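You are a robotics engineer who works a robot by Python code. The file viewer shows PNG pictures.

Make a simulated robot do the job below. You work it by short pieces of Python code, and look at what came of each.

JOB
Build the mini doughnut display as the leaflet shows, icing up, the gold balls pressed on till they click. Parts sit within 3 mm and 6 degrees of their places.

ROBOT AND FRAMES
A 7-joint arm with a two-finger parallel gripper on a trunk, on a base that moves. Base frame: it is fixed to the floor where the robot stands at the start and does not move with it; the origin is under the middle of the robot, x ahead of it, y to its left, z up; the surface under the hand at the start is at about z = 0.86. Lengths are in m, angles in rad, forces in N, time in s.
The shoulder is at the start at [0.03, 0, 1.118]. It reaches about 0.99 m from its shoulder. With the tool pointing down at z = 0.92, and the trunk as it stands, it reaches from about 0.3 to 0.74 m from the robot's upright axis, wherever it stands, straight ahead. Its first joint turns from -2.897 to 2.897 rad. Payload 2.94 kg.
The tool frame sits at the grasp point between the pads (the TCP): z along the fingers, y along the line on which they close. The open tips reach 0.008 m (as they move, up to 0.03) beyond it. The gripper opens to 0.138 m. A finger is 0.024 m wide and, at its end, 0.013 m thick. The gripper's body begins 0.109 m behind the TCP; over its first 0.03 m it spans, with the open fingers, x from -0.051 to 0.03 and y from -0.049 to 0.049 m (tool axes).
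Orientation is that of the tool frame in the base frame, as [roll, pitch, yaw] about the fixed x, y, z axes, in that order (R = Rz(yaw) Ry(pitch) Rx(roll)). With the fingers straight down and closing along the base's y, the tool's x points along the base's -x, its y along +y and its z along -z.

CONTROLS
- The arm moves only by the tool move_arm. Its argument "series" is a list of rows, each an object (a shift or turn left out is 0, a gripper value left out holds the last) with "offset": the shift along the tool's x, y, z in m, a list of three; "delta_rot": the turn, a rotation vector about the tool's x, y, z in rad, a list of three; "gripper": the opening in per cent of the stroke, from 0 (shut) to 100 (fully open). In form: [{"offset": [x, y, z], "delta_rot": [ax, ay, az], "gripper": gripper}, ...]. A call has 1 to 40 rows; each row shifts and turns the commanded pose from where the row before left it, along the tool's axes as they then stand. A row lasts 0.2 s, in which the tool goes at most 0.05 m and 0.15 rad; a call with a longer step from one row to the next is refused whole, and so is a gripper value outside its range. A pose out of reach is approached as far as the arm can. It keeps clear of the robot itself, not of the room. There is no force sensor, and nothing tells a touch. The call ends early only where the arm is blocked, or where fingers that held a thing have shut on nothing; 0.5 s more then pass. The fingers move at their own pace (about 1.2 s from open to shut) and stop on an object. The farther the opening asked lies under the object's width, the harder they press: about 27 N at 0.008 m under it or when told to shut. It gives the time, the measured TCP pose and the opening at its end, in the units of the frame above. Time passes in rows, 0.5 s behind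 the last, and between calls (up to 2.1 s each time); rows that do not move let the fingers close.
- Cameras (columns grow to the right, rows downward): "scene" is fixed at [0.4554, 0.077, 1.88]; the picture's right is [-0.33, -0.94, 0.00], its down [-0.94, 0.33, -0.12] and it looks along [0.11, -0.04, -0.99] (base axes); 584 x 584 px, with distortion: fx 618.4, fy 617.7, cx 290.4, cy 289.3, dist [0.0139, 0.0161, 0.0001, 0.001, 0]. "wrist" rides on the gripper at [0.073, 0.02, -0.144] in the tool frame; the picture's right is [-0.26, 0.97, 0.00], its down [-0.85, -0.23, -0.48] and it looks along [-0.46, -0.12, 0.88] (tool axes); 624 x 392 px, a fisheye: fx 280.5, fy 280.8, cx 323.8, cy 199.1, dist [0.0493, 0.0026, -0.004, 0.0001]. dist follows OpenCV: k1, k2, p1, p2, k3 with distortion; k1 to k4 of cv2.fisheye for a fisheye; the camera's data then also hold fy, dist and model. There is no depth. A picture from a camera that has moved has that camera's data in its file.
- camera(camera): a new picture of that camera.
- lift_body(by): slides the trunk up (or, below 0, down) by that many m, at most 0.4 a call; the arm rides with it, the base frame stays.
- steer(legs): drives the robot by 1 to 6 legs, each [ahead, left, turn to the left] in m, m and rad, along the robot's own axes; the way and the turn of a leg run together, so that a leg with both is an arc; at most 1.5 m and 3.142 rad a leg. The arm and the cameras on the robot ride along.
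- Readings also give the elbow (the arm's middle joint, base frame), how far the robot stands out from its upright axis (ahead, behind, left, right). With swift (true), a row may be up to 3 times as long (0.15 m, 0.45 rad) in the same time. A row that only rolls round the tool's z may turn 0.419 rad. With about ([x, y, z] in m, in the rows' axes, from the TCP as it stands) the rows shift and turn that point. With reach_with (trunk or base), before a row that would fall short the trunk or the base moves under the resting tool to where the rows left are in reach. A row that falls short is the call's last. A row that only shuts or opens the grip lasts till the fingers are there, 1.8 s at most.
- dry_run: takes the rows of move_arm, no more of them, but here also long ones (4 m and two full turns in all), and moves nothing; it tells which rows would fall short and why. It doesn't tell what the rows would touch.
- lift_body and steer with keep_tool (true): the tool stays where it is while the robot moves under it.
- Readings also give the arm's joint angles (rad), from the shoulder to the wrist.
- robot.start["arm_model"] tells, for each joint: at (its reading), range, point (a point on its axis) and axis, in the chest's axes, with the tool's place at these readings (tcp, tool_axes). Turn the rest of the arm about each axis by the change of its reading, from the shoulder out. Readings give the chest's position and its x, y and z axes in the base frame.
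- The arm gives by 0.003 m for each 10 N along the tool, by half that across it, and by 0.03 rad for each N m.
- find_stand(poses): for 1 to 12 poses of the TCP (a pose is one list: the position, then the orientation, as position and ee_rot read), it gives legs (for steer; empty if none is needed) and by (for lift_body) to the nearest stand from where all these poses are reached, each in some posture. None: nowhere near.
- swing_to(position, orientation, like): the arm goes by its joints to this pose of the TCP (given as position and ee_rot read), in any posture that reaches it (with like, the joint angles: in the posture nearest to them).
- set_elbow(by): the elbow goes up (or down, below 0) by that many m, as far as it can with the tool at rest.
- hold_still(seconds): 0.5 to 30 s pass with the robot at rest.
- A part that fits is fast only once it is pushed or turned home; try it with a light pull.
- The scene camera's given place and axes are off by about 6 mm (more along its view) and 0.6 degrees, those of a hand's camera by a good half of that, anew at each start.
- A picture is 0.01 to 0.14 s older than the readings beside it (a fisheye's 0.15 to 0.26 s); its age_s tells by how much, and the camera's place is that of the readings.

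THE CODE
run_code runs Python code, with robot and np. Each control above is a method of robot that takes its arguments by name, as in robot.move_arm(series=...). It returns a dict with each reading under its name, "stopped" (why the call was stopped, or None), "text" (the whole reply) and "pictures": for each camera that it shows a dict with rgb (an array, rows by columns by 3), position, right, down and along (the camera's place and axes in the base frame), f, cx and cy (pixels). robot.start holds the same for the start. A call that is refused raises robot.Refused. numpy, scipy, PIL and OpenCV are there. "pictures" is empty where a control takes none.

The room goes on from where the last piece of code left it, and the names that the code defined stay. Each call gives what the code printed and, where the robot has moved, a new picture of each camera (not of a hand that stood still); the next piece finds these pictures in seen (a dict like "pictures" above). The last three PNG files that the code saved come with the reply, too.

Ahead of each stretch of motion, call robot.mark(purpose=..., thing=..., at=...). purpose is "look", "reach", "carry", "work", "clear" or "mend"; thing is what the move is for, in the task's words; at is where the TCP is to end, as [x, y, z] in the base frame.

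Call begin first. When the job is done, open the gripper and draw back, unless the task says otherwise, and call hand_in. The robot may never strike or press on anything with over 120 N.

Request:
begin()

```text
The code runs in /workdir/runs/start0.
time: 0.0
position: [0.432, 0.0262, 1.1247]
ee_rot: [-3.141, 0.001, 3.141]
gripper_width: 0.1381
joint angles: [-0.164, 0.072, -0.105, 1.822, 0.009, 1.248, 0.058]
elbow: [0.0902, 0.0045, 1.473]
trunk travel left (down, up): [-0.338, 0.115]
robot x, y, heading: [-0.0002, -0.0024, 0.001]
stands out: [0.483, 0.283, 0.283, 0.283]
chest position: [0.0002, 0.0015, 1.1183]
chest axes: [[1.0, 0.0, 0.0], [0.0, 1.0, 0.0], [0.0, 0.0, 1.0]]
at 0 s; pictures: scene, wrist
```

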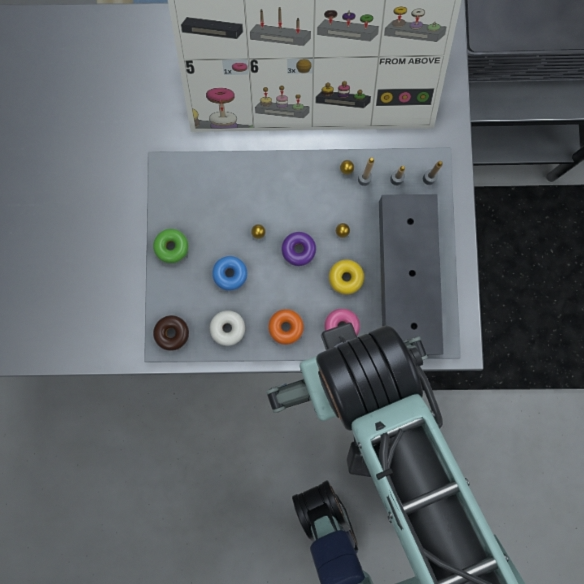

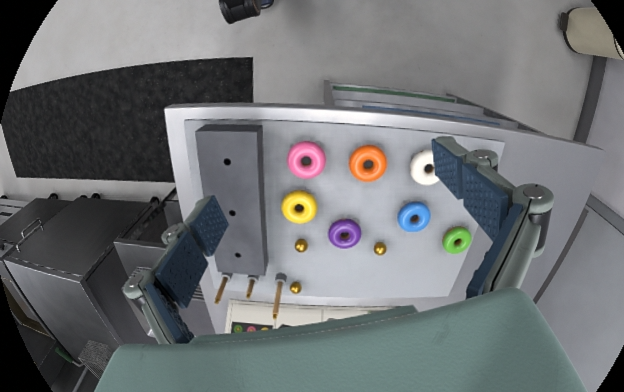

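```python
from PIL import Image
import cv2
print(robot.start.keys())
for k,v in robot.start.items():
    if k not in('pictures',): print(k, v)
for c,p in robot.start['pictures'].items():
    print(c,{k:v for k,v in p.items() if k!='rgb'})
sc=robot.start['pictures']['scene']['rgb']
wr=robot.start['pictures']['wrist']['rgb']
def crop(img,x0,y0,x1,y1,s,name):
    Image.fromarray(img[y0:y1,x0:x1]).resize((int((x1-x0)*s),int((y1-y0)*s)),Image.LANCZOS).save(name)
crop(sc,160,0,470,140,4.5,'a.png')
crop(sc,135,140,480,375,4,'b.png')
crop(wr,150,90,520,350,3.5,'c.png')
```

```text
dict_keys(['stopped', 'text', 'time', 'position', 'ee_rot', 'gripper_width', 'joint angles', 'elbow', 'trunk travel left (down, up)', 'robot x, y, heading', 'stands out', 'chest position', 'chest axes', 'pictures', 'arm_model'])
stopped None
text time: 0.0
position: [0.432, 0.0262, 1.1247]
ee_rot: [-3.141, 0.001, 3.141]
gripper_width: 0.1381
joint angles: [-0.164, 0.072, -0.105, 1.822, 0.009, 1.248, 0.058]
elbow: [0.0902, 0.0045, 1.473]
trunk travel left (down, up): [-0.338, 0.115]
robot x, y, heading: [-0.0002, -0.0024, 0.001]
stands out: [0.483, 0.283, 0.283, 0.283]
chest position: [0.0002, 0.0015, 1.1183]
chest axes: [[1.0, 0.0, 0.0], [0.0, 1.0, 0.0], [0.0, 0.0, 1.0]]
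time 0.0
position [0.432, 0.0262, 1.1247]
ee_rot [-3.141, 0.001, 3.141]
gripper_width 0.1381
joint angles [-0.164, 0.072, -0.105, 1.822, 0.009, 1.248, 0.058]
elbow [0.0902, 0.0045, 1.473]
trunk travel left (down, up) [-0.338, 0.115]
robot x, y, heading [-0.0002, -0.0024, 0.001]
stands out [0.483, 0.283, 0.283, 0.283]
chest position [0.0002, 0.0015, 1.1183]
chest axes [[1.0, 0.0, 0.0], [0.0, 1.0, 0.0], [0.0, 0.0, 1.0]]
arm_model {'at': [-0.16458, 0.07191, -0.1042, 1.82282, 0.00803, 1.24721, 0.05812], 'range': [[-2.86234, 2.86234], [-1.46608, 2.05949], [-2.56563, 2.56563], [0.03491, 2.56563], [-2.86234, 2.86234], [-2.00713, 2.00713], [-3.00197, 3.00197]], 'point': [[0.03, 0.0, -0.14], [0.03, 0.0, 0.0], [0.0377, 0.0013, 0.1077], [0.0896, 0.0063, 0.3566], [0.2064, 0.0134, 0.3535], [0.4317, 0.0265, 0.2778], [0.4317, 0.0265, 0.2078]], 'axis': [[0.0, 0.0, -1.0], [-0.1639, 0.9865, 0.0], [0.0708, 0.0118, 0.9974], [-0.0607, 0.9981, -0.0075], [0.9465, 0.0551, -0.3179], [-0.0581, 0.9983, 0.0001], [0.0001, 0.0001, -1.0]], 'slides': [False, False, False, False, False, False, False], 'tcp': [0.4317, 0.0265, 0.0058], 'tool_axes': [[-1.0, -0.0001, -0.0001], [-0.0001, 1.0, 0.0001], [0.0001, 0.0001, -1.0]]}
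scene {'position': array([0.4554, 0.077 , 1.88  ]), 'right': array([-0.3325, -0.9431,  0.    ]), 'down': array([-0.9363,  0.3301, -0.1197]), 'along': array([ 0.1129, -0.0398, -0.9928]), 'f': 618.4, 'cx': 290.4, 'cy': 289.3, 'fy': 617.7, 'dist': array([0.0139, 0.0161, 0.0001, 0.001 , 0.    ]), 'model': 'radial', 'age_s': 0.099}
wrist {'position': array([0.358 , 0.0448, 1.2664]), 'right': array([ 2.601e-01,  9.656e-01, -2.000e-04]), 'down': array([ 0.8484, -0.2284,  0.4774]), 'along': array([ 0.4609, -0.1244, -0.8787]), 'f': 280.5, 'cx': 323.8, 'cy': 199.1, 'fy': 280.8, 'dist': array([ 0.0493,  0.0026, -0.004 ,  0.0001]), 'model': 'fisheye', 'age_s': 0.24}
at 0 s; pictures: a.png, b.png, c.png
```

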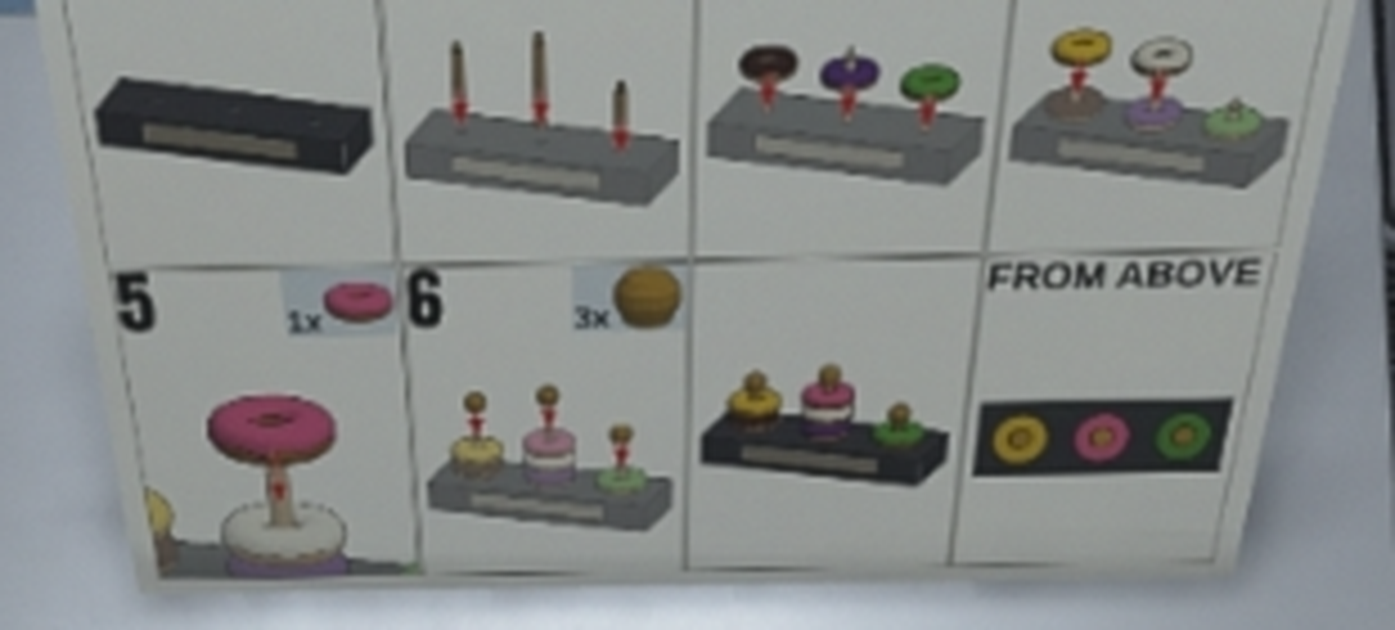

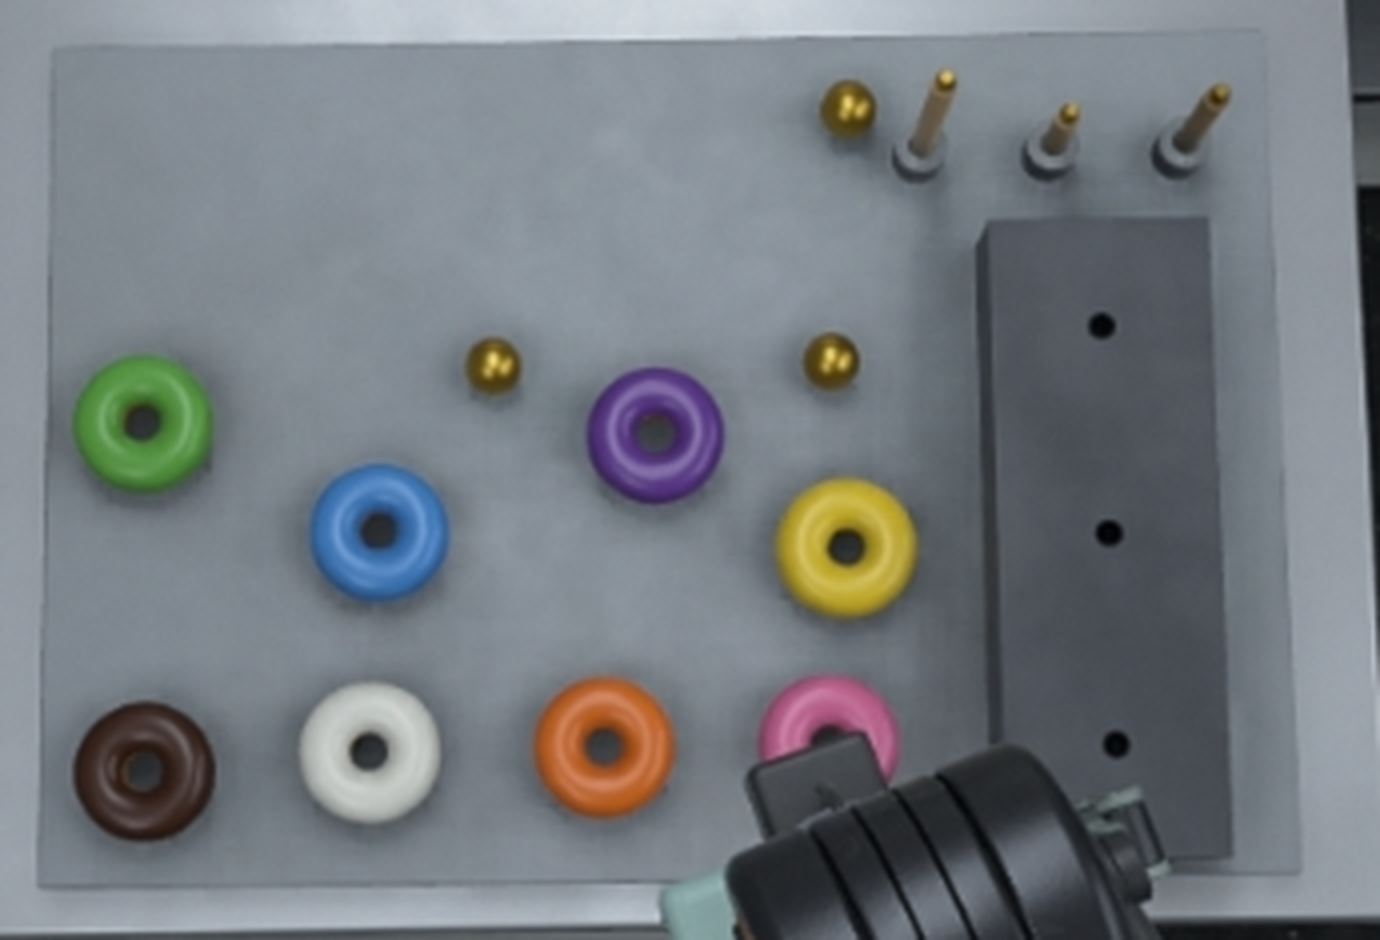

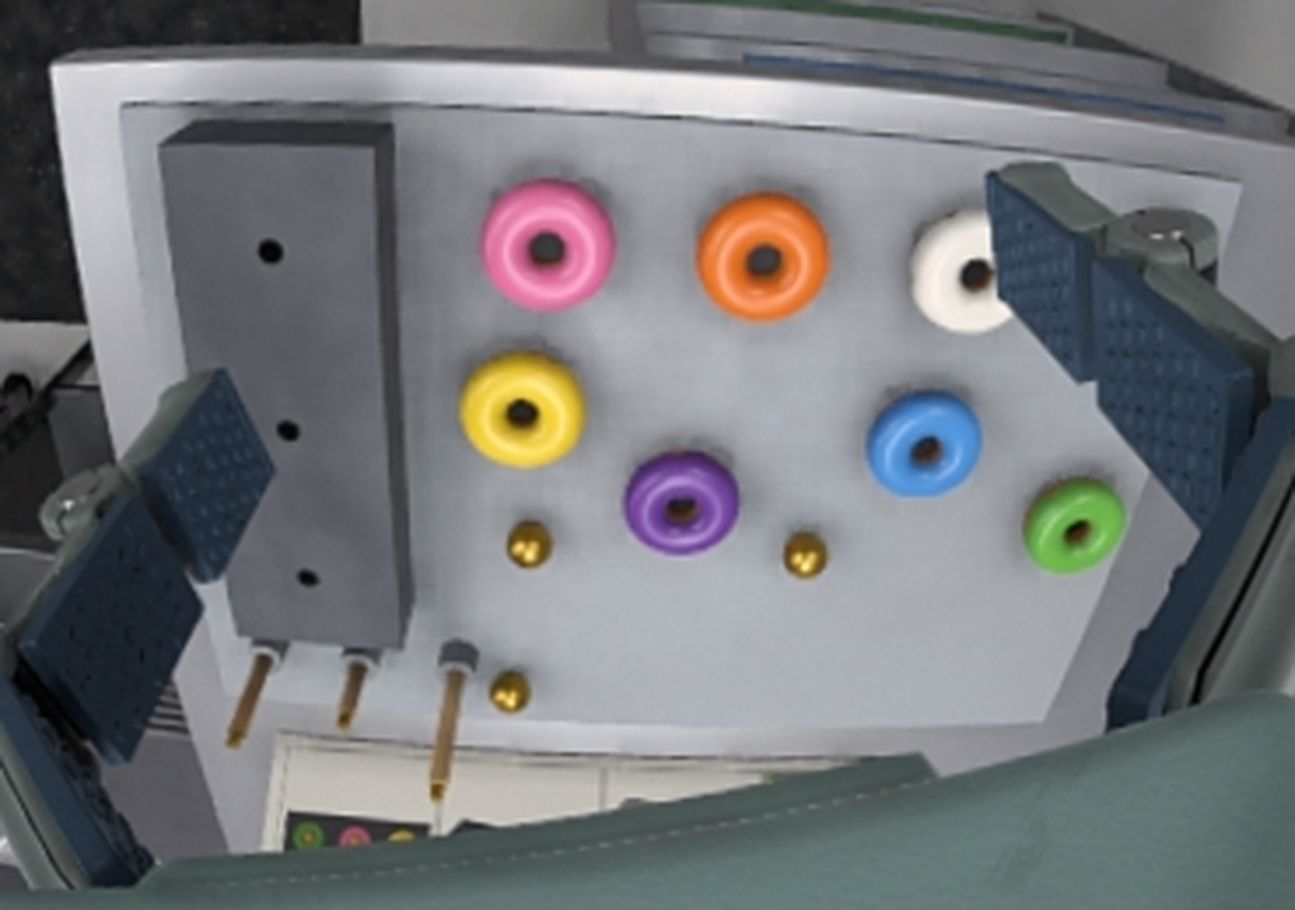

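```python
from scipy.spatial.transform import Rotation as Rot
from scipy.optimize import least_squares
np.set_printoptions(precision=4,suppress=True,linewidth=150)
def camR(p): return np.array([p['right'],p['down'],p['along']]).T
def K(p): return np.array([[p['f'],0,p['cx']],[0,p['fy'],p['cy']],[0,0,1.]])
def rayc(p,uv):
    uv=np.array(uv,float).reshape(-1,1,2)
    if p['model']=='fisheye': n=cv2.fisheye.undistortPoints(uv,K(p),np.array(p['dist']))
    else: n=cv2.undistortPoints(uv,K(p),np.array(p['dist']))
    n=n.reshape(-1,2); d=np.c_[n,np.ones(len(n))]
    return d/np.linalg.norm(d,axis=1)[:,None]
def ray(p,uv): return rayc(p,uv)@camR(p).T
def proj(p,X):
    X=np.array(X,float).reshape(-1,3); c=(X-p['position'])@camR(p)
    if p['model']=='fisheye':
        r=np.hypot(c[:,0],c[:,1]); th=np.arctan2(r,c[:,2]); k=p['dist']
        td=th*(1+k[0]*th**2+k[1]*th**4+k[2]*th**6+k[3]*th**8)
        s=td/np.maximum(r,1e-12)
        return np.c_[p['f']*c[:,0]*s+p['cx'],p['fy']*c[:,1]*s+p['cy']]
    return cv2.projectPoints(c.reshape(-1,1,3),np.zeros(3),np.zeros(3),K(p),np.array(p['dist']))[0].reshape(-1,2)
def onz(p,uv,z):
    d=ray(p,uv); t=(z-p['position'][2])/d[:,2]
    return p['position']+d*t[:,None]
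def tri(obs):
    A=np.zeros((3,3));b=np.zeros(3)
    for p,uv in obs:
        d=ray(p,uv)[0];M=np.eye(3)-np.outer(d,d);A+=M;b+=M@p['position']
    X=np.linalg.solve(A,b)
    return X,[np.round(proj(p,X)[0]-uv,1) for p,uv in obs]
S0=robot.start['pictures']['scene'];W0=robot.start['pictures']['wrist']
def sb(x,y): return np.array([135+x/4-0.5,140+y/4-0.5])
def wc(x,y): return np.array([150+x/3.5-0.5,90+y/3.5-0.5])
pairs={'h_near':((1116,744),(270,251)),'h_mid':((1108,532),(288,430)),'h_far':((1101,325),(308,577)),
'ball1':((848,109),(510,691)),'ball2':((831,361),(529,544)),'ball3':((494,366),(805,555)),
'green':((144,423),(1076,525)),'blue':((379,531),(924,443)),'purple':((656,435),(682,502)),'yellow':((847,547),(522,409)),
'orange':((605,746),(763,257)),'tipL':((946,78),(437,795)),'tipS':((1069,111),(345,722)),'tipM':((1218,93),(234,743)),
'c_farL':((989,221),(401,648)),'c_farR':((1208,217),(238,637)),'c_nearR':((1232,857),(161,146)),'mat_nl':((39,886),(1241,182)),'mat_nr':((1301,873),(121,104)),'mat_fl':((53,47),(1043,720))}
for k,(a,b) in pairs.items():
    print(k,*tri([(S0,sb(*a)),(W0,wc(*b))]))
crop(sc,325,145,465,260,9,'a.png')
crop(wr,200,230,330,340,9,'b.png')
crop(wr,185,110,285,290,6,'c.png')
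```

```text
h_near [ 0.4494 -0.1226  0.9113] [array([-1.5, -0.7]), array([-1.7, -0.7])]
h_mid [ 0.5286 -0.1493  0.9114] [array([-1.5, -0.4]), array([-1.6, -0.4])]
h_far [ 0.6077 -0.1761  0.911 ] [array([-1.7, -0.3]), array([-1.6, -0.3])]
ball1 [ 0.7323 -0.1166  0.8825] [array([-1.6,  0.1]), array([-1.4,  0. ])]
ball2 [ 0.6337 -0.0733  0.8848] [array([-1.5,  0.2]), array([-1.5,  0.1])]
ball3 [0.6765 0.0573 0.8864] [array([-1.2,  0.6]), array([-1.2,  0.4])]
green [0.7006 0.1997 0.8872] [array([-1.,  1.]), array([-1.1,  0.7])]
blue [0.6271 0.1234 0.8863] [array([-1. ,  0.7]), array([-1.1,  0.6])]
purple [0.6277 0.0048 0.8867] [array([-1.5,  0.5]), array([-1.5,  0.3])]
yellow [ 0.559  -0.0529  0.8864] [array([-1.5,  0.1]), array([-1.6,  0.1])]
orange [0.514  0.0659 0.8923] [array([-1. ,  0.6]), array([-1.2,  0.6])]
tipL [ 0.707  -0.1382  0.9714] [array([-1.9,  0. ]), array([-1.7, -0. ])]
tipS [ 0.6901 -0.1896  0.9289] [array([-1.9, -0.2]), array([-1.7, -0.2])]
tipM [ 0.6724 -0.2403  0.9514] [array([-1.8, -0.4]), array([-1.6, -0.3])]
c_farL [ 0.6623 -0.1488  0.9108] [array([-1.6, -0.1]), array([-1.5, -0.1])]
c_farR [ 0.6352 -0.2312  0.9124] [array([-2.1, -0.5]), array([-1.8, -0.4])]
c_nearR [ 0.3943 -0.15    0.9098] [array([-1.7, -1.4]), array([-1.9, -1.4])]
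mat_nl [0.5374 0.2984 0.875 ] [array([-0.2,  0.5]), array([-0.3,  0.4])]
mat_nr [ 0.3756 -0.1859  0.8623] [array([-1.2, -1.3]), array([-1.3, -1.2])]
mat_fl [0.8708 0.1879 0.8712] [array([-1.2,  0.9]), array([-1. ,  0.5])]
at 0 s; pictures: a.png, b.png, c.png
```

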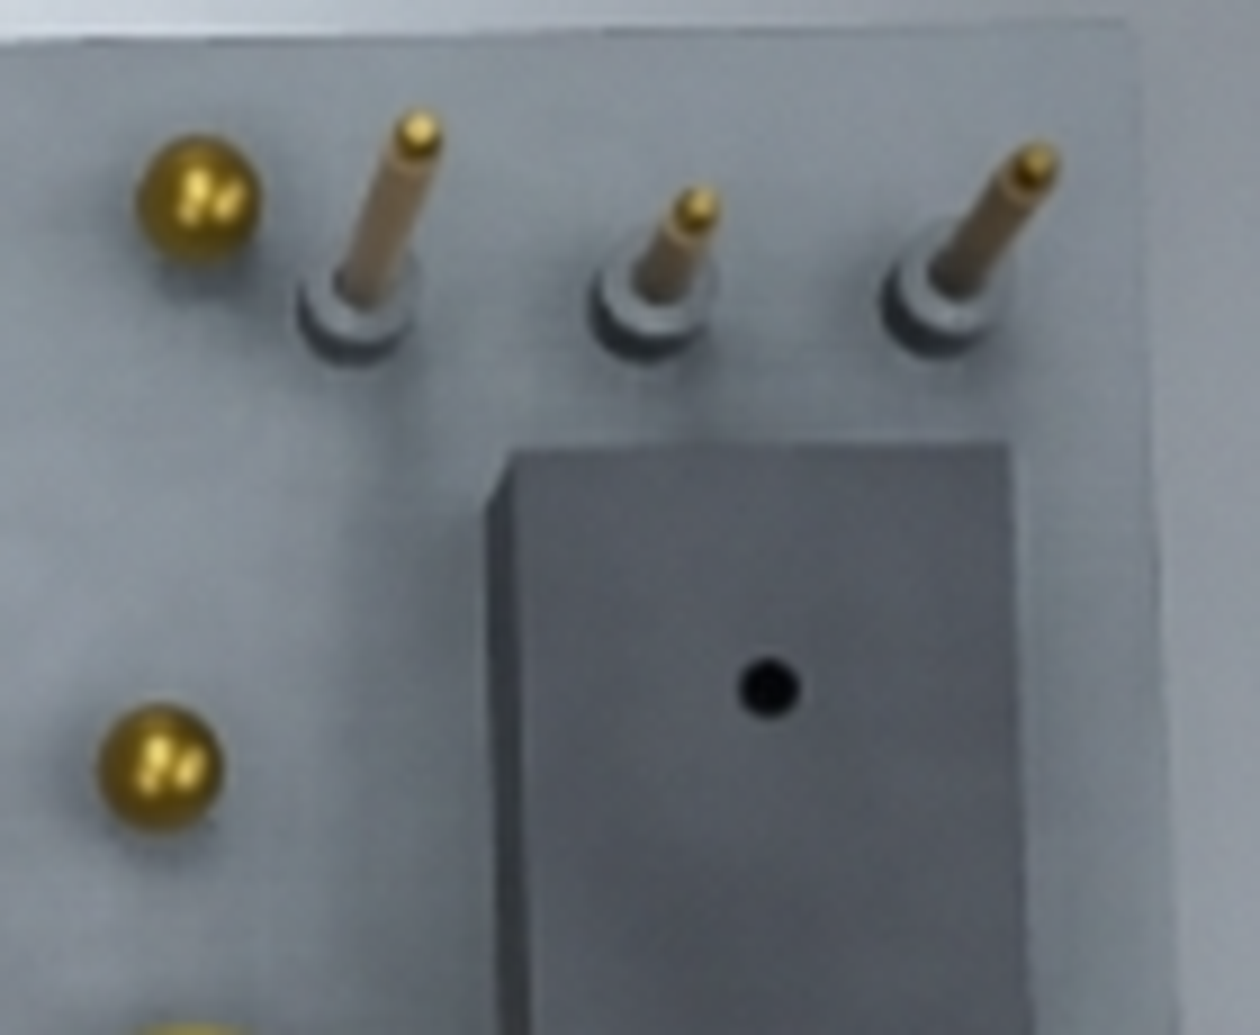

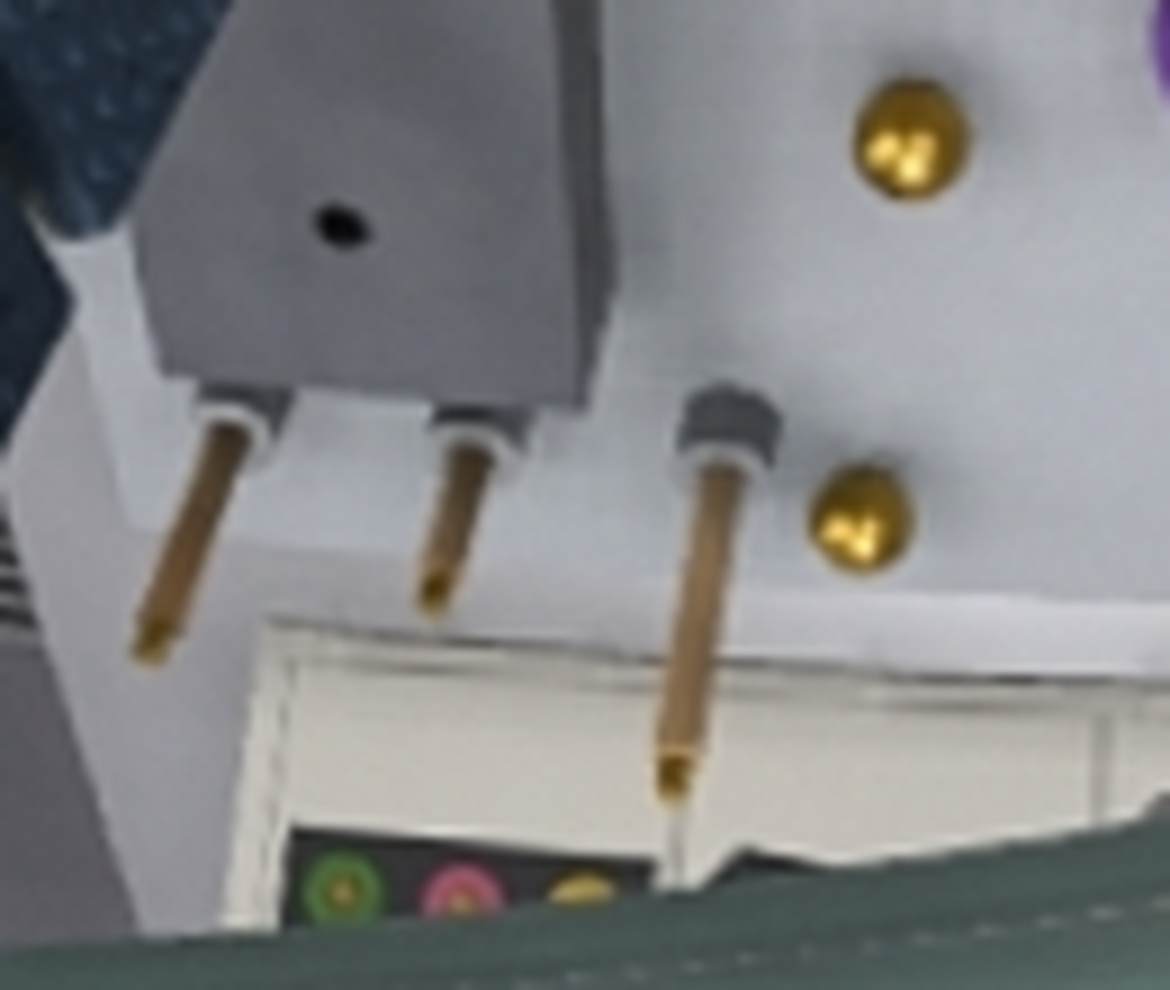

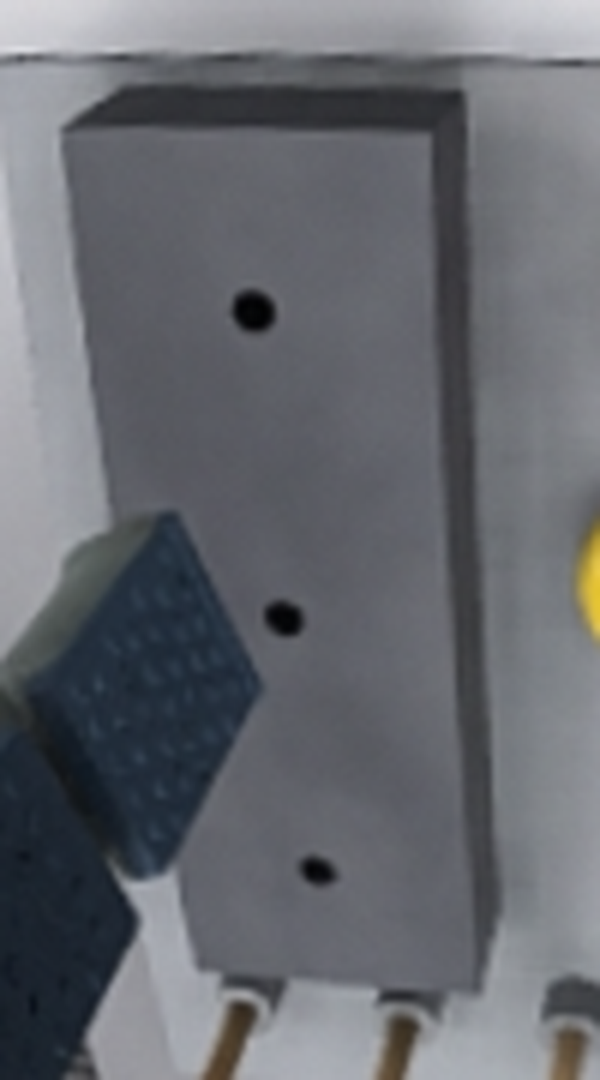

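```python
rs=[robot.camera(camera='wrist') for i in range(3)]
for r in rs:
    p=r['pictures']['wrist'];print(r['text'][:300]);print({k:v for k,v in p.items() if k in('position','right','down','along','age_s')})
print(np.std(rs[0]['pictures']['wrist']['rgb'].astype(float)-rs[1]['pictures']['wrist']['rgb']))
def Rt(yawdeg,tilt=0):
    return Rot.from_euler('z',yawdeg,degrees=True)*Rot.from_euler('y',-tilt,degrees=True)*Rot.from_matrix(np.diag([-1.,1,-1]))
P0=np.array(robot.start['position']);R0=Rt(0)
def row(Pa,Ra,Pb,Rb): return {'offset':list(map(float,Ra.inv().apply(np.array(Pb)-Pa))),'delta_rot':list(map(float,(Ra.inv()*Rb).as_rotvec()))}
for nm,P,y in [('M',[.675,-.242,.95],30),('Mhi',[.675,-.242,1.04],30),('L',[.71,-.14,.97],30),('Lhi',[.71,-.14,1.06],30),('b1',[.737,-.118,.895],0),('b1hi',[.737,-.118,.96],0),('green',[.704,.2,.895],0),('greenhi',[.704,.2,.98],0)]:
    r=robot.dry_run(series=[row(P0,R0,P,Rt(y))]);print(nm,r['text'])
print([m for m in dir(robot) if not m.startswith('_')])
```

```text
taken
{'position': array([0.358 , 0.0448, 1.2664]), 'right': array([ 0.2601,  0.9656, -0.0002]), 'down': array([ 0.8484, -0.2284,  0.4774]), 'along': array([ 0.4609, -0.1244, -0.8787]), 'age_s': 0.24}
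taken
{'position': array([0.358 , 0.0448, 1.2664]), 'right': array([ 0.2601,  0.9656, -0.0002]), 'down': array([ 0.8484, -0.2284,  0.4774]), 'along': array([ 0.4609, -0.1244, -0.8787]), 'age_s': 0.24}
taken
{'position': array([0.358 , 0.0448, 1.2664]), 'right': array([ 0.2601,  0.9656, -0.0002]), 'down': array([ 0.8484, -0.2284,  0.4774]), 'along': array([ 0.4609, -0.1244, -0.8787]), 'age_s': 0.24}
1.2421448025712487
M every row is in reach
Mhi every row is in reach
L every row is in reach
Lhi would fall short: row 1 (row 1: the arm is stretched; short by 0.013 m and 0.017 rad; the last pose is in reach with the trunk moved by 0.05 m; with reach_with the robot looks for a place from which the rows are in reach)
b1 would fall short: row 1 (row 1: the arm is stretched; short by 0.006 m and 0.0 rad; no clear posture reaches the last pose from here; it does with the base 0.1 m ahead and 0.0 to the left; it does with the tool turned by [0.0, -0.262, 0.0] rad about the base axes; with reach_with the robot looks for a place from which the rows are in reach)
b1hi would fall short: row 1 (row 1: the arm is stretched; short by 0.015 m and 0.0 rad; no clear posture reaches the last pose from here; it does with the base 0.1 m ahead and 0.0 to the left; it does with the tool turned by [0.0, -0.262, 0.0] rad about the base axes; with reach_with the robot looks for a place from which the rows are in reach)
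green every row is in reach
greenhi every row is in reach
['Refused', 'start']
at 0 s; pictures: scene, wrist
```

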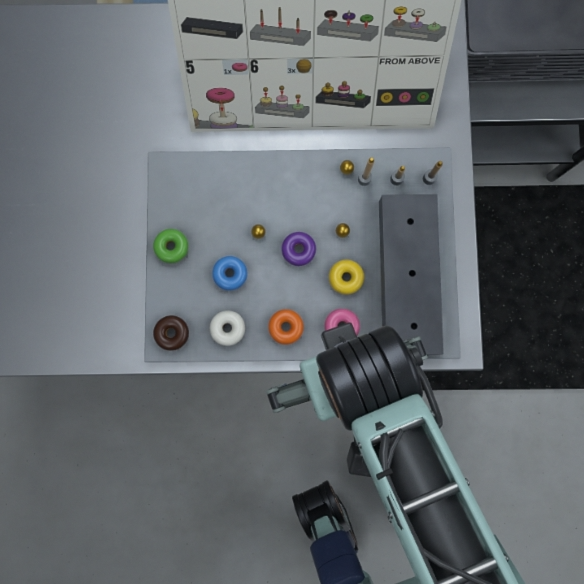

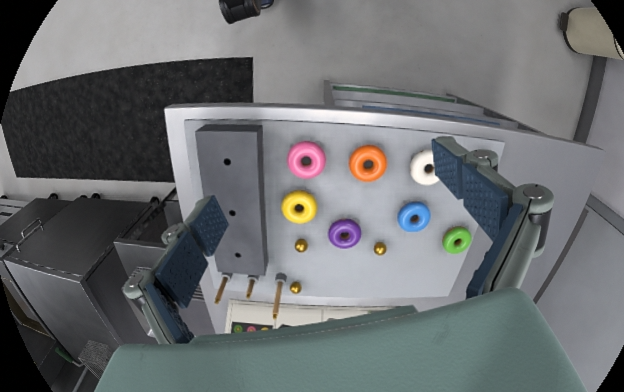

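```python
from scipy.spatial.transform import Slerp
import pickle
VIEWS=[]   # wrist views
SCENES=[]
def avgpic(cam,n=4):
    ps=[robot.camera(camera=cam)['pictures'][cam] for i in range(n)]
    p=dict(ps[-1]);p['rgbf']=np.mean([q['rgb'].astype(np.float32) for q in ps[1:]],0);p['rgb']=np.clip(p['rgbf']+.5,0,255).astype(np.uint8);return p
class St: pass
st=St(); st.P=np.array([0.4317,0.0265,1.124]); st.R=Rt(0); st.g=100.; st.last=robot.start
def meas(r=None):
    r=r or st.last
    return np.array(r['position']),Rot.from_euler('xyz',r['ee_rot'])
def snap(name):
    p=avgpic('wrist');p['name']=name;p['tp'],p['tR']=meas();p['cP']=st.P.copy();p['cR']=st.R;p['gw']=st.last['gripper_width'];p['q']=st.last['joint angles']
    VIEWS.append(p)
    print(name,'cam in tool',p['tR'].inv().apply(p['position']-p['tp']),(p['tR'].inv()*Rot.from_matrix(camR(p))).as_rotvec())
    return p
def report(r):
    P,R=meas(r)
    print('t',r['time'],'stop',r['stopped'],'P',P,'P-cmd mm',np.round((P-st.P)*1e3,1),'rot err mrad',np.round((R*st.R.inv()).as_rotvec()*1e3,1),'w',r['gripper_width'])
def plan(wps,R=None,g=None,vmax=0.035,acc=0.012,blend=0.03,rspan=(0,1),gspan=(0,1),wmax=0.12):
    pts=[st.P.copy()]+[np.array(w,float) for w in wps]
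    dense=[pts[0]]
    for i in range(1,len(pts)-1):
        a,b,c=pts[i-1],pts[i],pts[i+1];la=np.linalg.norm(b-a);lc=np.linalg.norm(c-b)
        bl=blend[i-1] if isinstance(blend,(list,tuple)) else blend
        da=min(bl,la*(1 if i==1 else .5));dc=min(bl,lc*(1 if i==len(pts)-2 else .5))
        s=b+(a-b)/la*da;e=b+(c-b)/lc*dc
        for t in np.linspace(0,1,15): dense.append((1-t)**2*s+2*t*(1-t)*b+t*t*e)
    dense.append(pts[-1]);dense=np.array(dense)
    s=np.r_[0,np.cumsum(np.linalg.norm(np.diff(dense,axis=0),axis=1))];L=s[-1]
    R=st.R if R is None else R
    rv=(st.R.inv()*R).as_rotvec();ang=np.linalg.norm(rv)
    n=1
    while True:
        v=np.array([min(vmax,acc*(i+.7),acc*(n-i-.3)) for i in range(n)])
        if v.sum()>=L:
            f=np.cumsum(v)/v.sum();fr=np.clip((f-rspan[0])/(rspan[1]-rspan[0]),0,1)
            if np.max(np.diff(np.r_[0,fr]))*ang<=wmax: break
        n+=1
    out=[]
    for k in range(n):
        P=np.array([np.interp(f[k]*L,s,dense[:,j]) for j in range(3)]) if L>0 else pts[-1]
        gg=None if g is None else st.g+(g-st.g)*np.clip((f[k]-gspan[0])/(gspan[1]-gspan[0]),0,1)
        out.append((P,st.R*Rot.from_rotvec(rv*fr[k]),gg))
    return out
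def run(poses):
    rows=[];P,R=st.P,st.R;g=st.g
    for Pb,Rb,gb in poses:
        d=row(P,R,Pb,Rb)
        if gb is not None: d['gripper']=float(gb);g=float(gb)
        rows.append(d);P,R=np.array(Pb,float),Rb
    r=robot.move_arm(series=rows)
    st.P,st.R,st.g,st.last=P,R,g,r
    report(r);return r
def go(wps,**k): return run(plan(wps,**k))
def pct(w): return 100*w/0.138
snap('start');SCENES.append(avgpic('scene',6))
robot.mark(purpose='reach',thing='medium post',at=[0.675,-0.242,0.95])
r=robot.steer(legs=[[0.07,0,0]]);print(r['text']);st.last=r
st.P,Rm=meas();st.R=Rot.from_euler('z',r['robot x, y, heading'][2])*Rt(0)
snap('afterdrive')
r=go([[0.60,-0.15,1.06]],R=Rt(15),g=pct(0.06));print(r['text'])
snap('way1')
```

```text
start cam in tool [ 0.0739  0.0185 -0.1418] [-0.3482 -0.454   1.7908]
time: 1.2
position: [0.5002, 0.0271, 1.124]
ee_rot: [-3.141, 0.001, 3.141]
gripper_width: 0.1381
joint angles: [-0.164, 0.072, -0.105, 1.822, 0.009, 1.248, 0.058]
elbow: [0.1545, 0.0077, 1.473]
trunk travel left (down, up): [-0.338, 0.115]
robot x, y, heading: [0.0716, 0.0005, -0.002]
stands out: [0.483, 0.283, 0.283, 0.283]
chest position: [0.0674, 0.0002, 1.1184]
chest axes: [[1.0, 0.0, -0.0002], [0.0, 1.0, 0.0], [0.0002, 0.0, 1.0]]
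afterdrive cam in tool [ 0.0743  0.0186 -0.1441] [-0.3463 -0.4535  1.7936]
t 3.5 stop None P [ 0.6012 -0.1519  1.06  ] P-cmd mm [ 1.2 -1.9  0. ] rot err mrad [3.9 3.1 4.8] w 0.0606
time: 3.5
position: [0.6012, -0.1519, 1.06]
ee_rot: [3.137, -0.002, -2.875]
gripper_width: 0.0606
joint angles: [0.159, 0.456, -0.187, 1.491, 0.091, 1.21, -0.625]
elbow: [0.2833, -0.0351, 1.4265]
joints allow a turn about the tool's z of: [4.189, -2.618]
trunk travel left (down, up): [-0.338, 0.115]
robot x, y, heading: [0.0719, 0.0005, -0.002]
stands out: [0.587, 0.283, 0.283, 0.283]
chest position: [0.0676, 0.0001, 1.1184]
chest axes: [[1.0, 0.0, 0.0], [0.0, 1.0, 0.0001], [0.0, -0.0001, 1.0]]
way1 cam in tool [ 0.0738  0.0193 -0.1437] [-0.3456 -0.4553  1.7958]
at 3 s; pictures: scene, wrist
```

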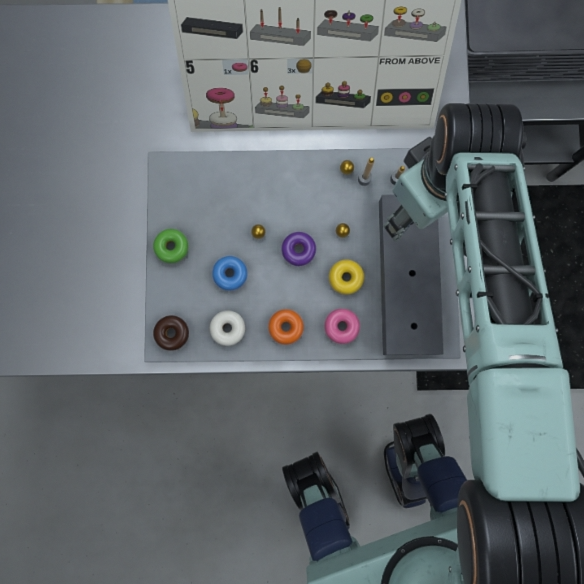

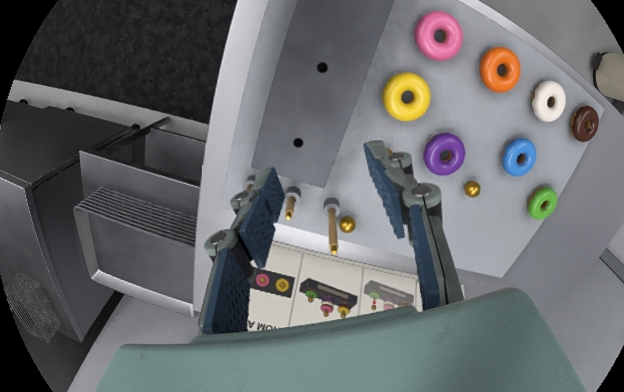

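```python
W1=VIEWS[-1];Wd=VIEWS[1]
crop(W1['rgb'],200,120,460,300,5,'a.png')
crop(Wd['rgb'],150,50,560,350,3.3,'b.png')
crop(W1['rgb'],370,0,624,240,5,'c.png')
SCENES.append(avgpic('scene',6))
```

```text
at 3 s; pictures: a.png, b.png, c.png
```

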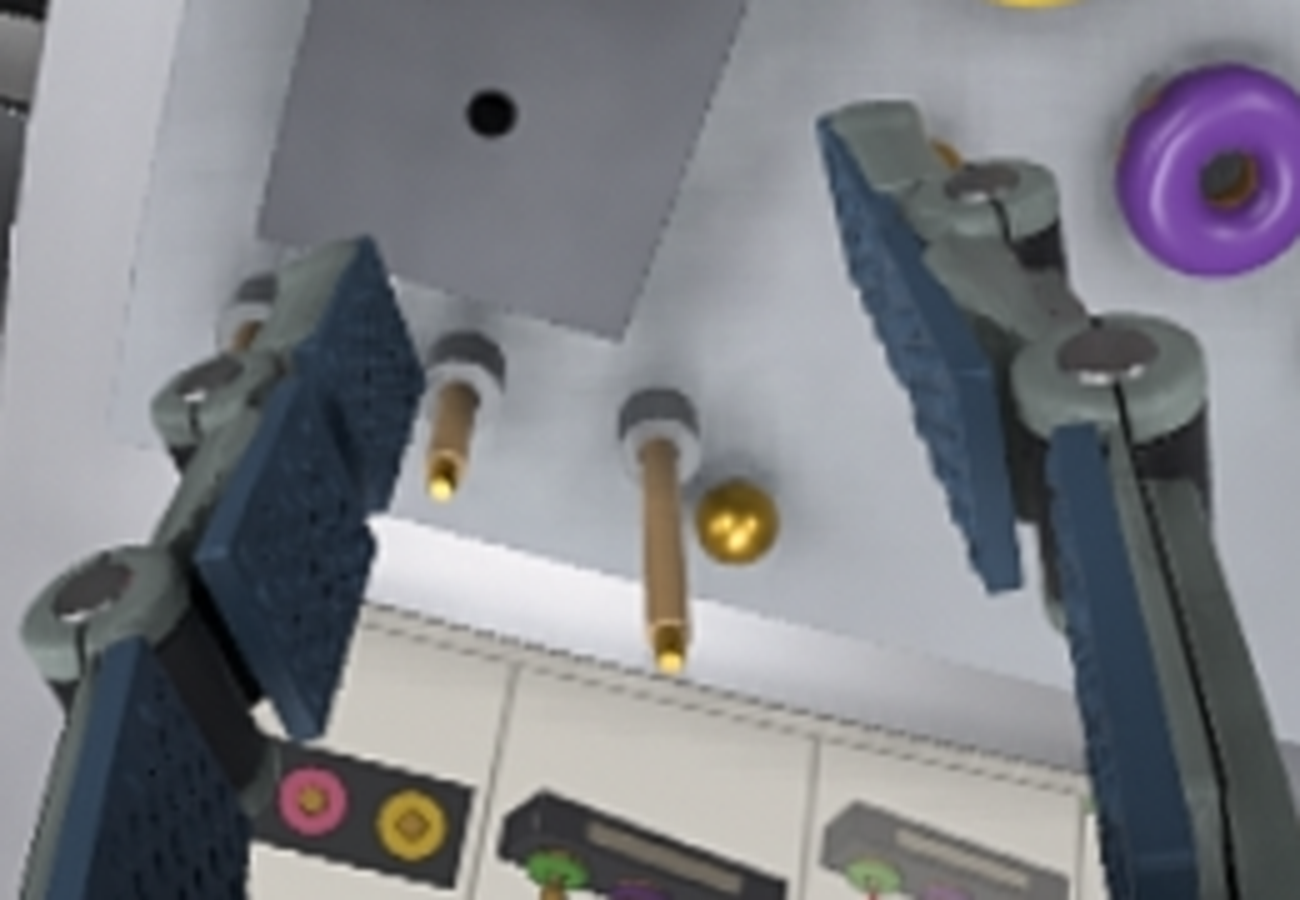

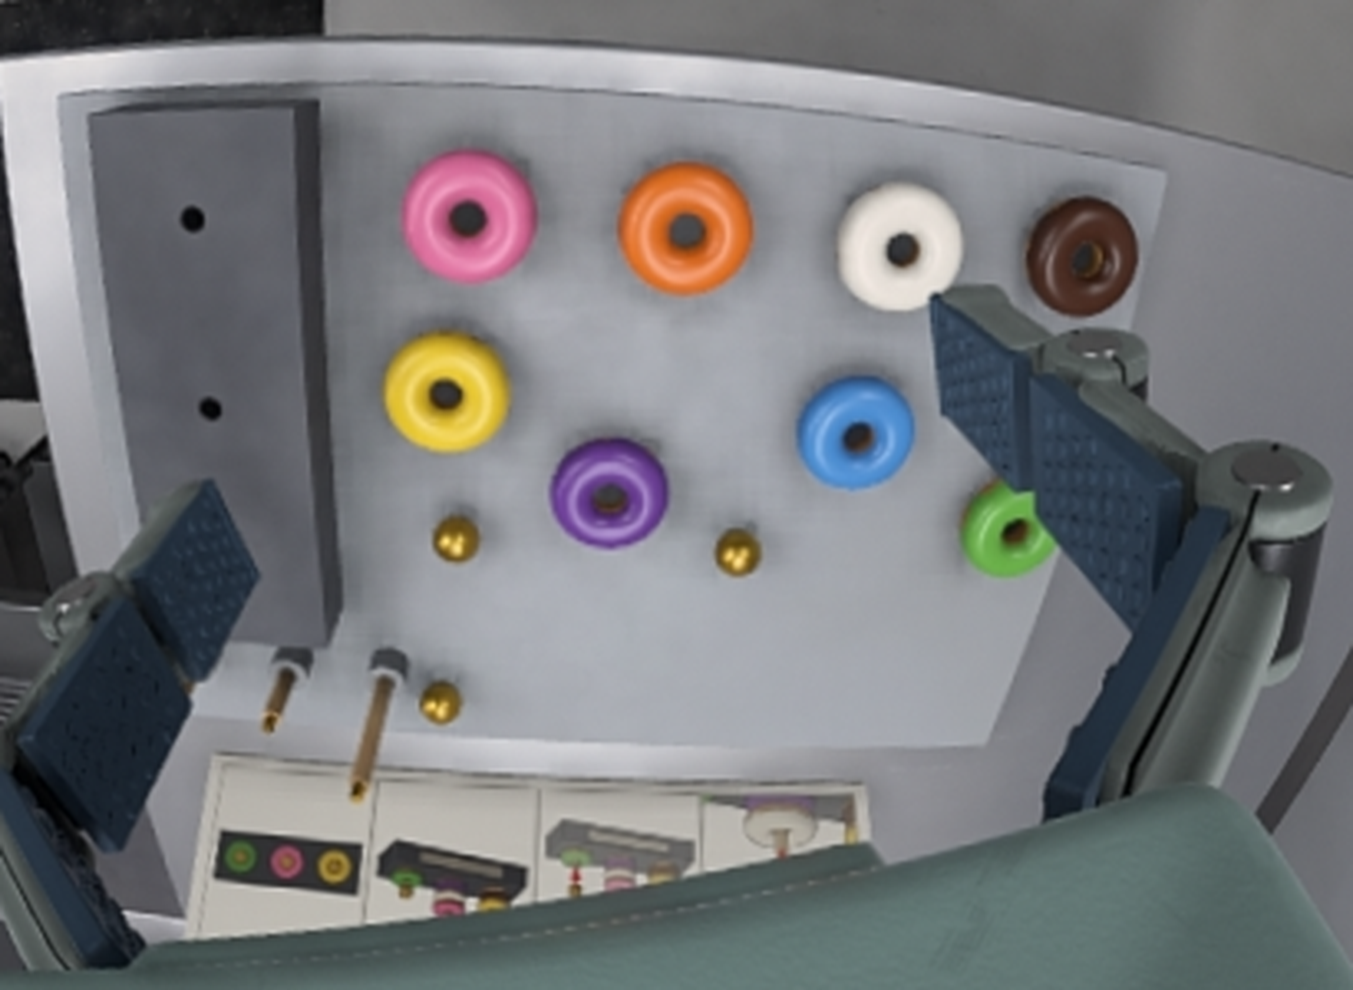

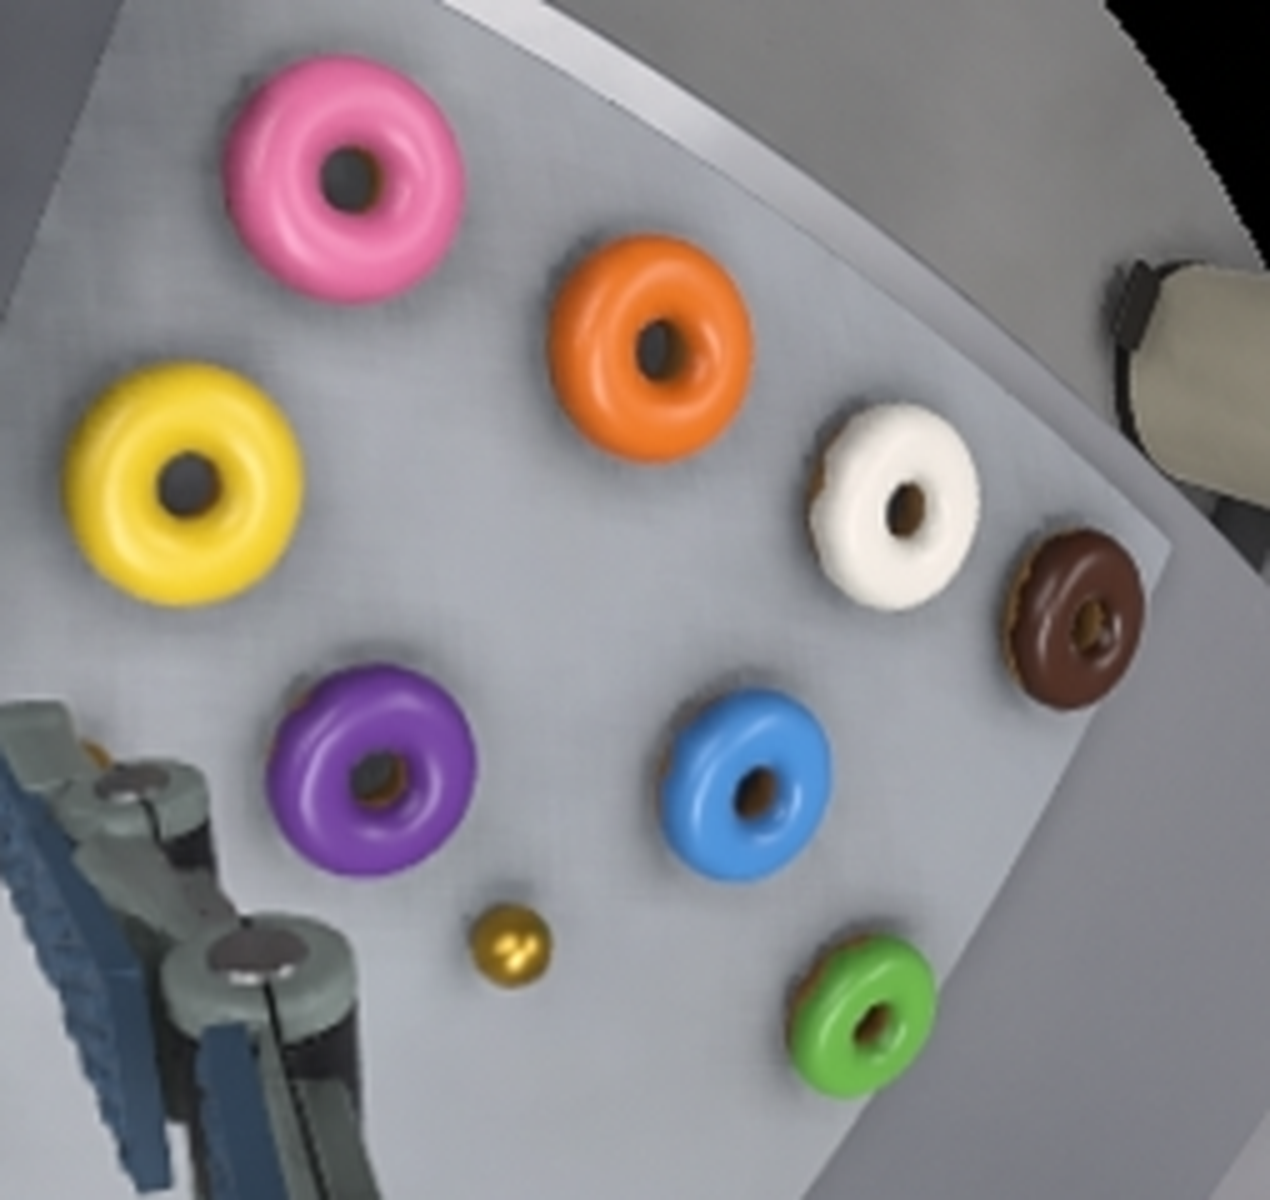

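```python
def cv_(x0,y0,s,d): return {k:np.array([x0+v[0]/s-.5,y0+v[1]/s-.5]) for k,v in d.items()}
oS={k:sb(*v[0]) for k,v in pairs.items()};oS.update({'white':sb(370,752),'brown':sb(145,771),'pink':sb(829,744)})
o0={k:wc(*v[1]) for k,v in pairs.items()};o0['pink']=wc(548,244)
o1=cv_(150,50,3.3,dict(h_near=(192,218),h_mid=(210,408),pink=(470,216),orange=(686,228),white=(900,246),brown=(1082,256),yellow=(447,392),purple=(609,493),blue=(856,432),ball2=(456,539),ball3=(738,552),ball1=(440,703),tipL=(356,795),tipS=(268,725),c_farL=(328,645),c_nearR=(90,115),mat_nl=(1167,173),mat_nr=(58,97),mat_fl=(986,743)))
o2=cv_(200,120,5,dict(h_far=(491,113),ball1=(737,522),tipL=(670,662),tipS=(442,489),c_farL=(622,340),c_farR=(257,235)))
o2.update(cv_(370,0,5,dict(pink=(345,178),orange=(651,348),yellow=(183,484),white=(894,506),brown=(1073,620),purple=(371,770),blue=(745,785),green=(861,1015),ball3=(511,945),mat_nl=(1172,545))));o2['h_mid']=np.array([321.7,67.5])
names=list(oS);cams=[SCENES[-1]]+VIEWS[:3];obs=[oS,o0,o1,o2]
def withpose(p,pos,Rm):
    q={k:p[k] for k in('f','fy','cx','cy','dist','model')};q['position']=np.array(pos);q['right'],q['down'],q['along']=Rm.T;return q
def pert(p,d): 
    R=camR(p);return withpose(p,p['position']+R@d[:3],R@Rot.from_rotvec(d[3:]).as_matrix())
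X0=np.array([tri([(c,o[k]) for c,o in zip(cams,obs) if k in o])[0] for k in names])
def unp(x):
    X=x[:3*len(names)].reshape(-1,3);d=x[3*len(names):].reshape(-1,6)
    cs=[pert(cams[0],d[0])]+[pert(cams[i],d[1]+d[1+i]) for i in (1,2,3)]
    return X,d,cs
def res(x):
    X,d,cs=unp(x);r=[]
    for c,o in zip(cs,obs):
        ks=list(o);r.append(((proj(c,X[[names.index(k) for k in ks]])-np.array([o[k] for k in ks]))/0.4).ravel())
    r.append(d[0]/np.r_[.005,.005,.008,[.008]*3]);r.append(d[1]/np.r_[[.0025]*3,[.004]*3]);r.append((d[2:]/np.r_[[.0007]*3,[.0015]*3]).ravel())
    for grp in(['h_near','h_mid','h_far','c_farL','c_farR','c_nearR'],['ball1','ball2','ball3'],['mat_nl','mat_nr','mat_fl'],['pink','orange','yellow','white','brown','purple','blue','green']):
        z=X[[names.index(k) for k in grp],2];r.append((z-z.mean())/0.0003)
    return np.concatenate(r)
sol=least_squares(res,np.r_[X0.ravel(),np.zeros(30)],loss='soft_l1',x_scale=1e-3)
X,d,cs=unp(sol.x);PT=dict(zip(names,X))
for k in names: print(k,PT[k])
print(d*1e3,np.sqrt(np.mean(sol.fun**2)))
```

```text
h_near [ 0.4554 -0.1253  0.9041]
h_mid [ 0.5368 -0.153   0.904 ]
h_far [ 0.6177 -0.1802  0.9041]
ball1 [ 0.7459 -0.1197  0.8749]
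ball2 [ 0.6456 -0.0757  0.8749]
ball3 [0.6904 0.0588 0.8749]
green [0.7155 0.2055 0.8748]
blue [0.6391 0.1269 0.8748]
purple [0.64   0.0044 0.8748]
yellow [ 0.5692 -0.0546  0.8749]
orange [0.5239 0.0678 0.8748]
tipL [ 0.7192 -0.1418  0.9667]
tipS [ 0.7021 -0.1943  0.9233]
tipM [ 0.6832 -0.2454  0.9465]
c_farL [ 0.6737 -0.1519  0.9041]
c_farR [ 0.6458 -0.2368  0.9041]
c_nearR [ 0.3992 -0.1523  0.9041]
mat_nl [0.5473 0.3076 0.8618]
mat_nr [ 0.3809 -0.187   0.8618]
mat_fl [0.8896 0.1934 0.8618]
white [0.5534 0.1597 0.8748]
brown [0.5765 0.2495 0.8748]
pink [ 0.4944 -0.0198  0.8748]
[[ -0.5565  -0.7703 -13.0527   6.6934  -5.4563  -2.9286]
 [  0.4875   0.6664   1.2796  -6.9468  -0.673    1.4789]
 [ -0.3338  -0.2365  -1.2855   0.4573  -0.5288   0.0801]
 [ -0.0427   0.7266   0.8844  -0.6714   0.1758  -2.4767]
 [  0.455   -0.2431   0.1592  -0.3191   0.2335   3.859 ]] 0.611551701463202
at 3 s; pictures: none, as the robot has not moved
```

```python
st.R=Rot.from_euler('z',0.002)*st.R   # heading reading was noise
robot.mark(purpose='reach',thing='medium post',at=[0.683,-0.245,0.95])
r=go([[0.683,-0.244,0.995]],R=Rt(25),g=pct(0.036))
W=snap('preM')
crop(W['rgb'],220,60,440,260,5.5,'a.png')
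crop(W['rgb'],250,0,624,230,3.6,'b.png')
```

```text
t 5.4 stop None P [ 0.683  -0.2439  0.9936] P-cmd mm [ 0.   0.1 -1.4] rot err mrad [-0.3  2.1 -0.7] w 0.0378
preM cam in tool [ 0.0729  0.0176 -0.1447] [-0.347  -0.4537  1.7933]
at 5 s; pictures: scene, wrist, a.png, b.png
```

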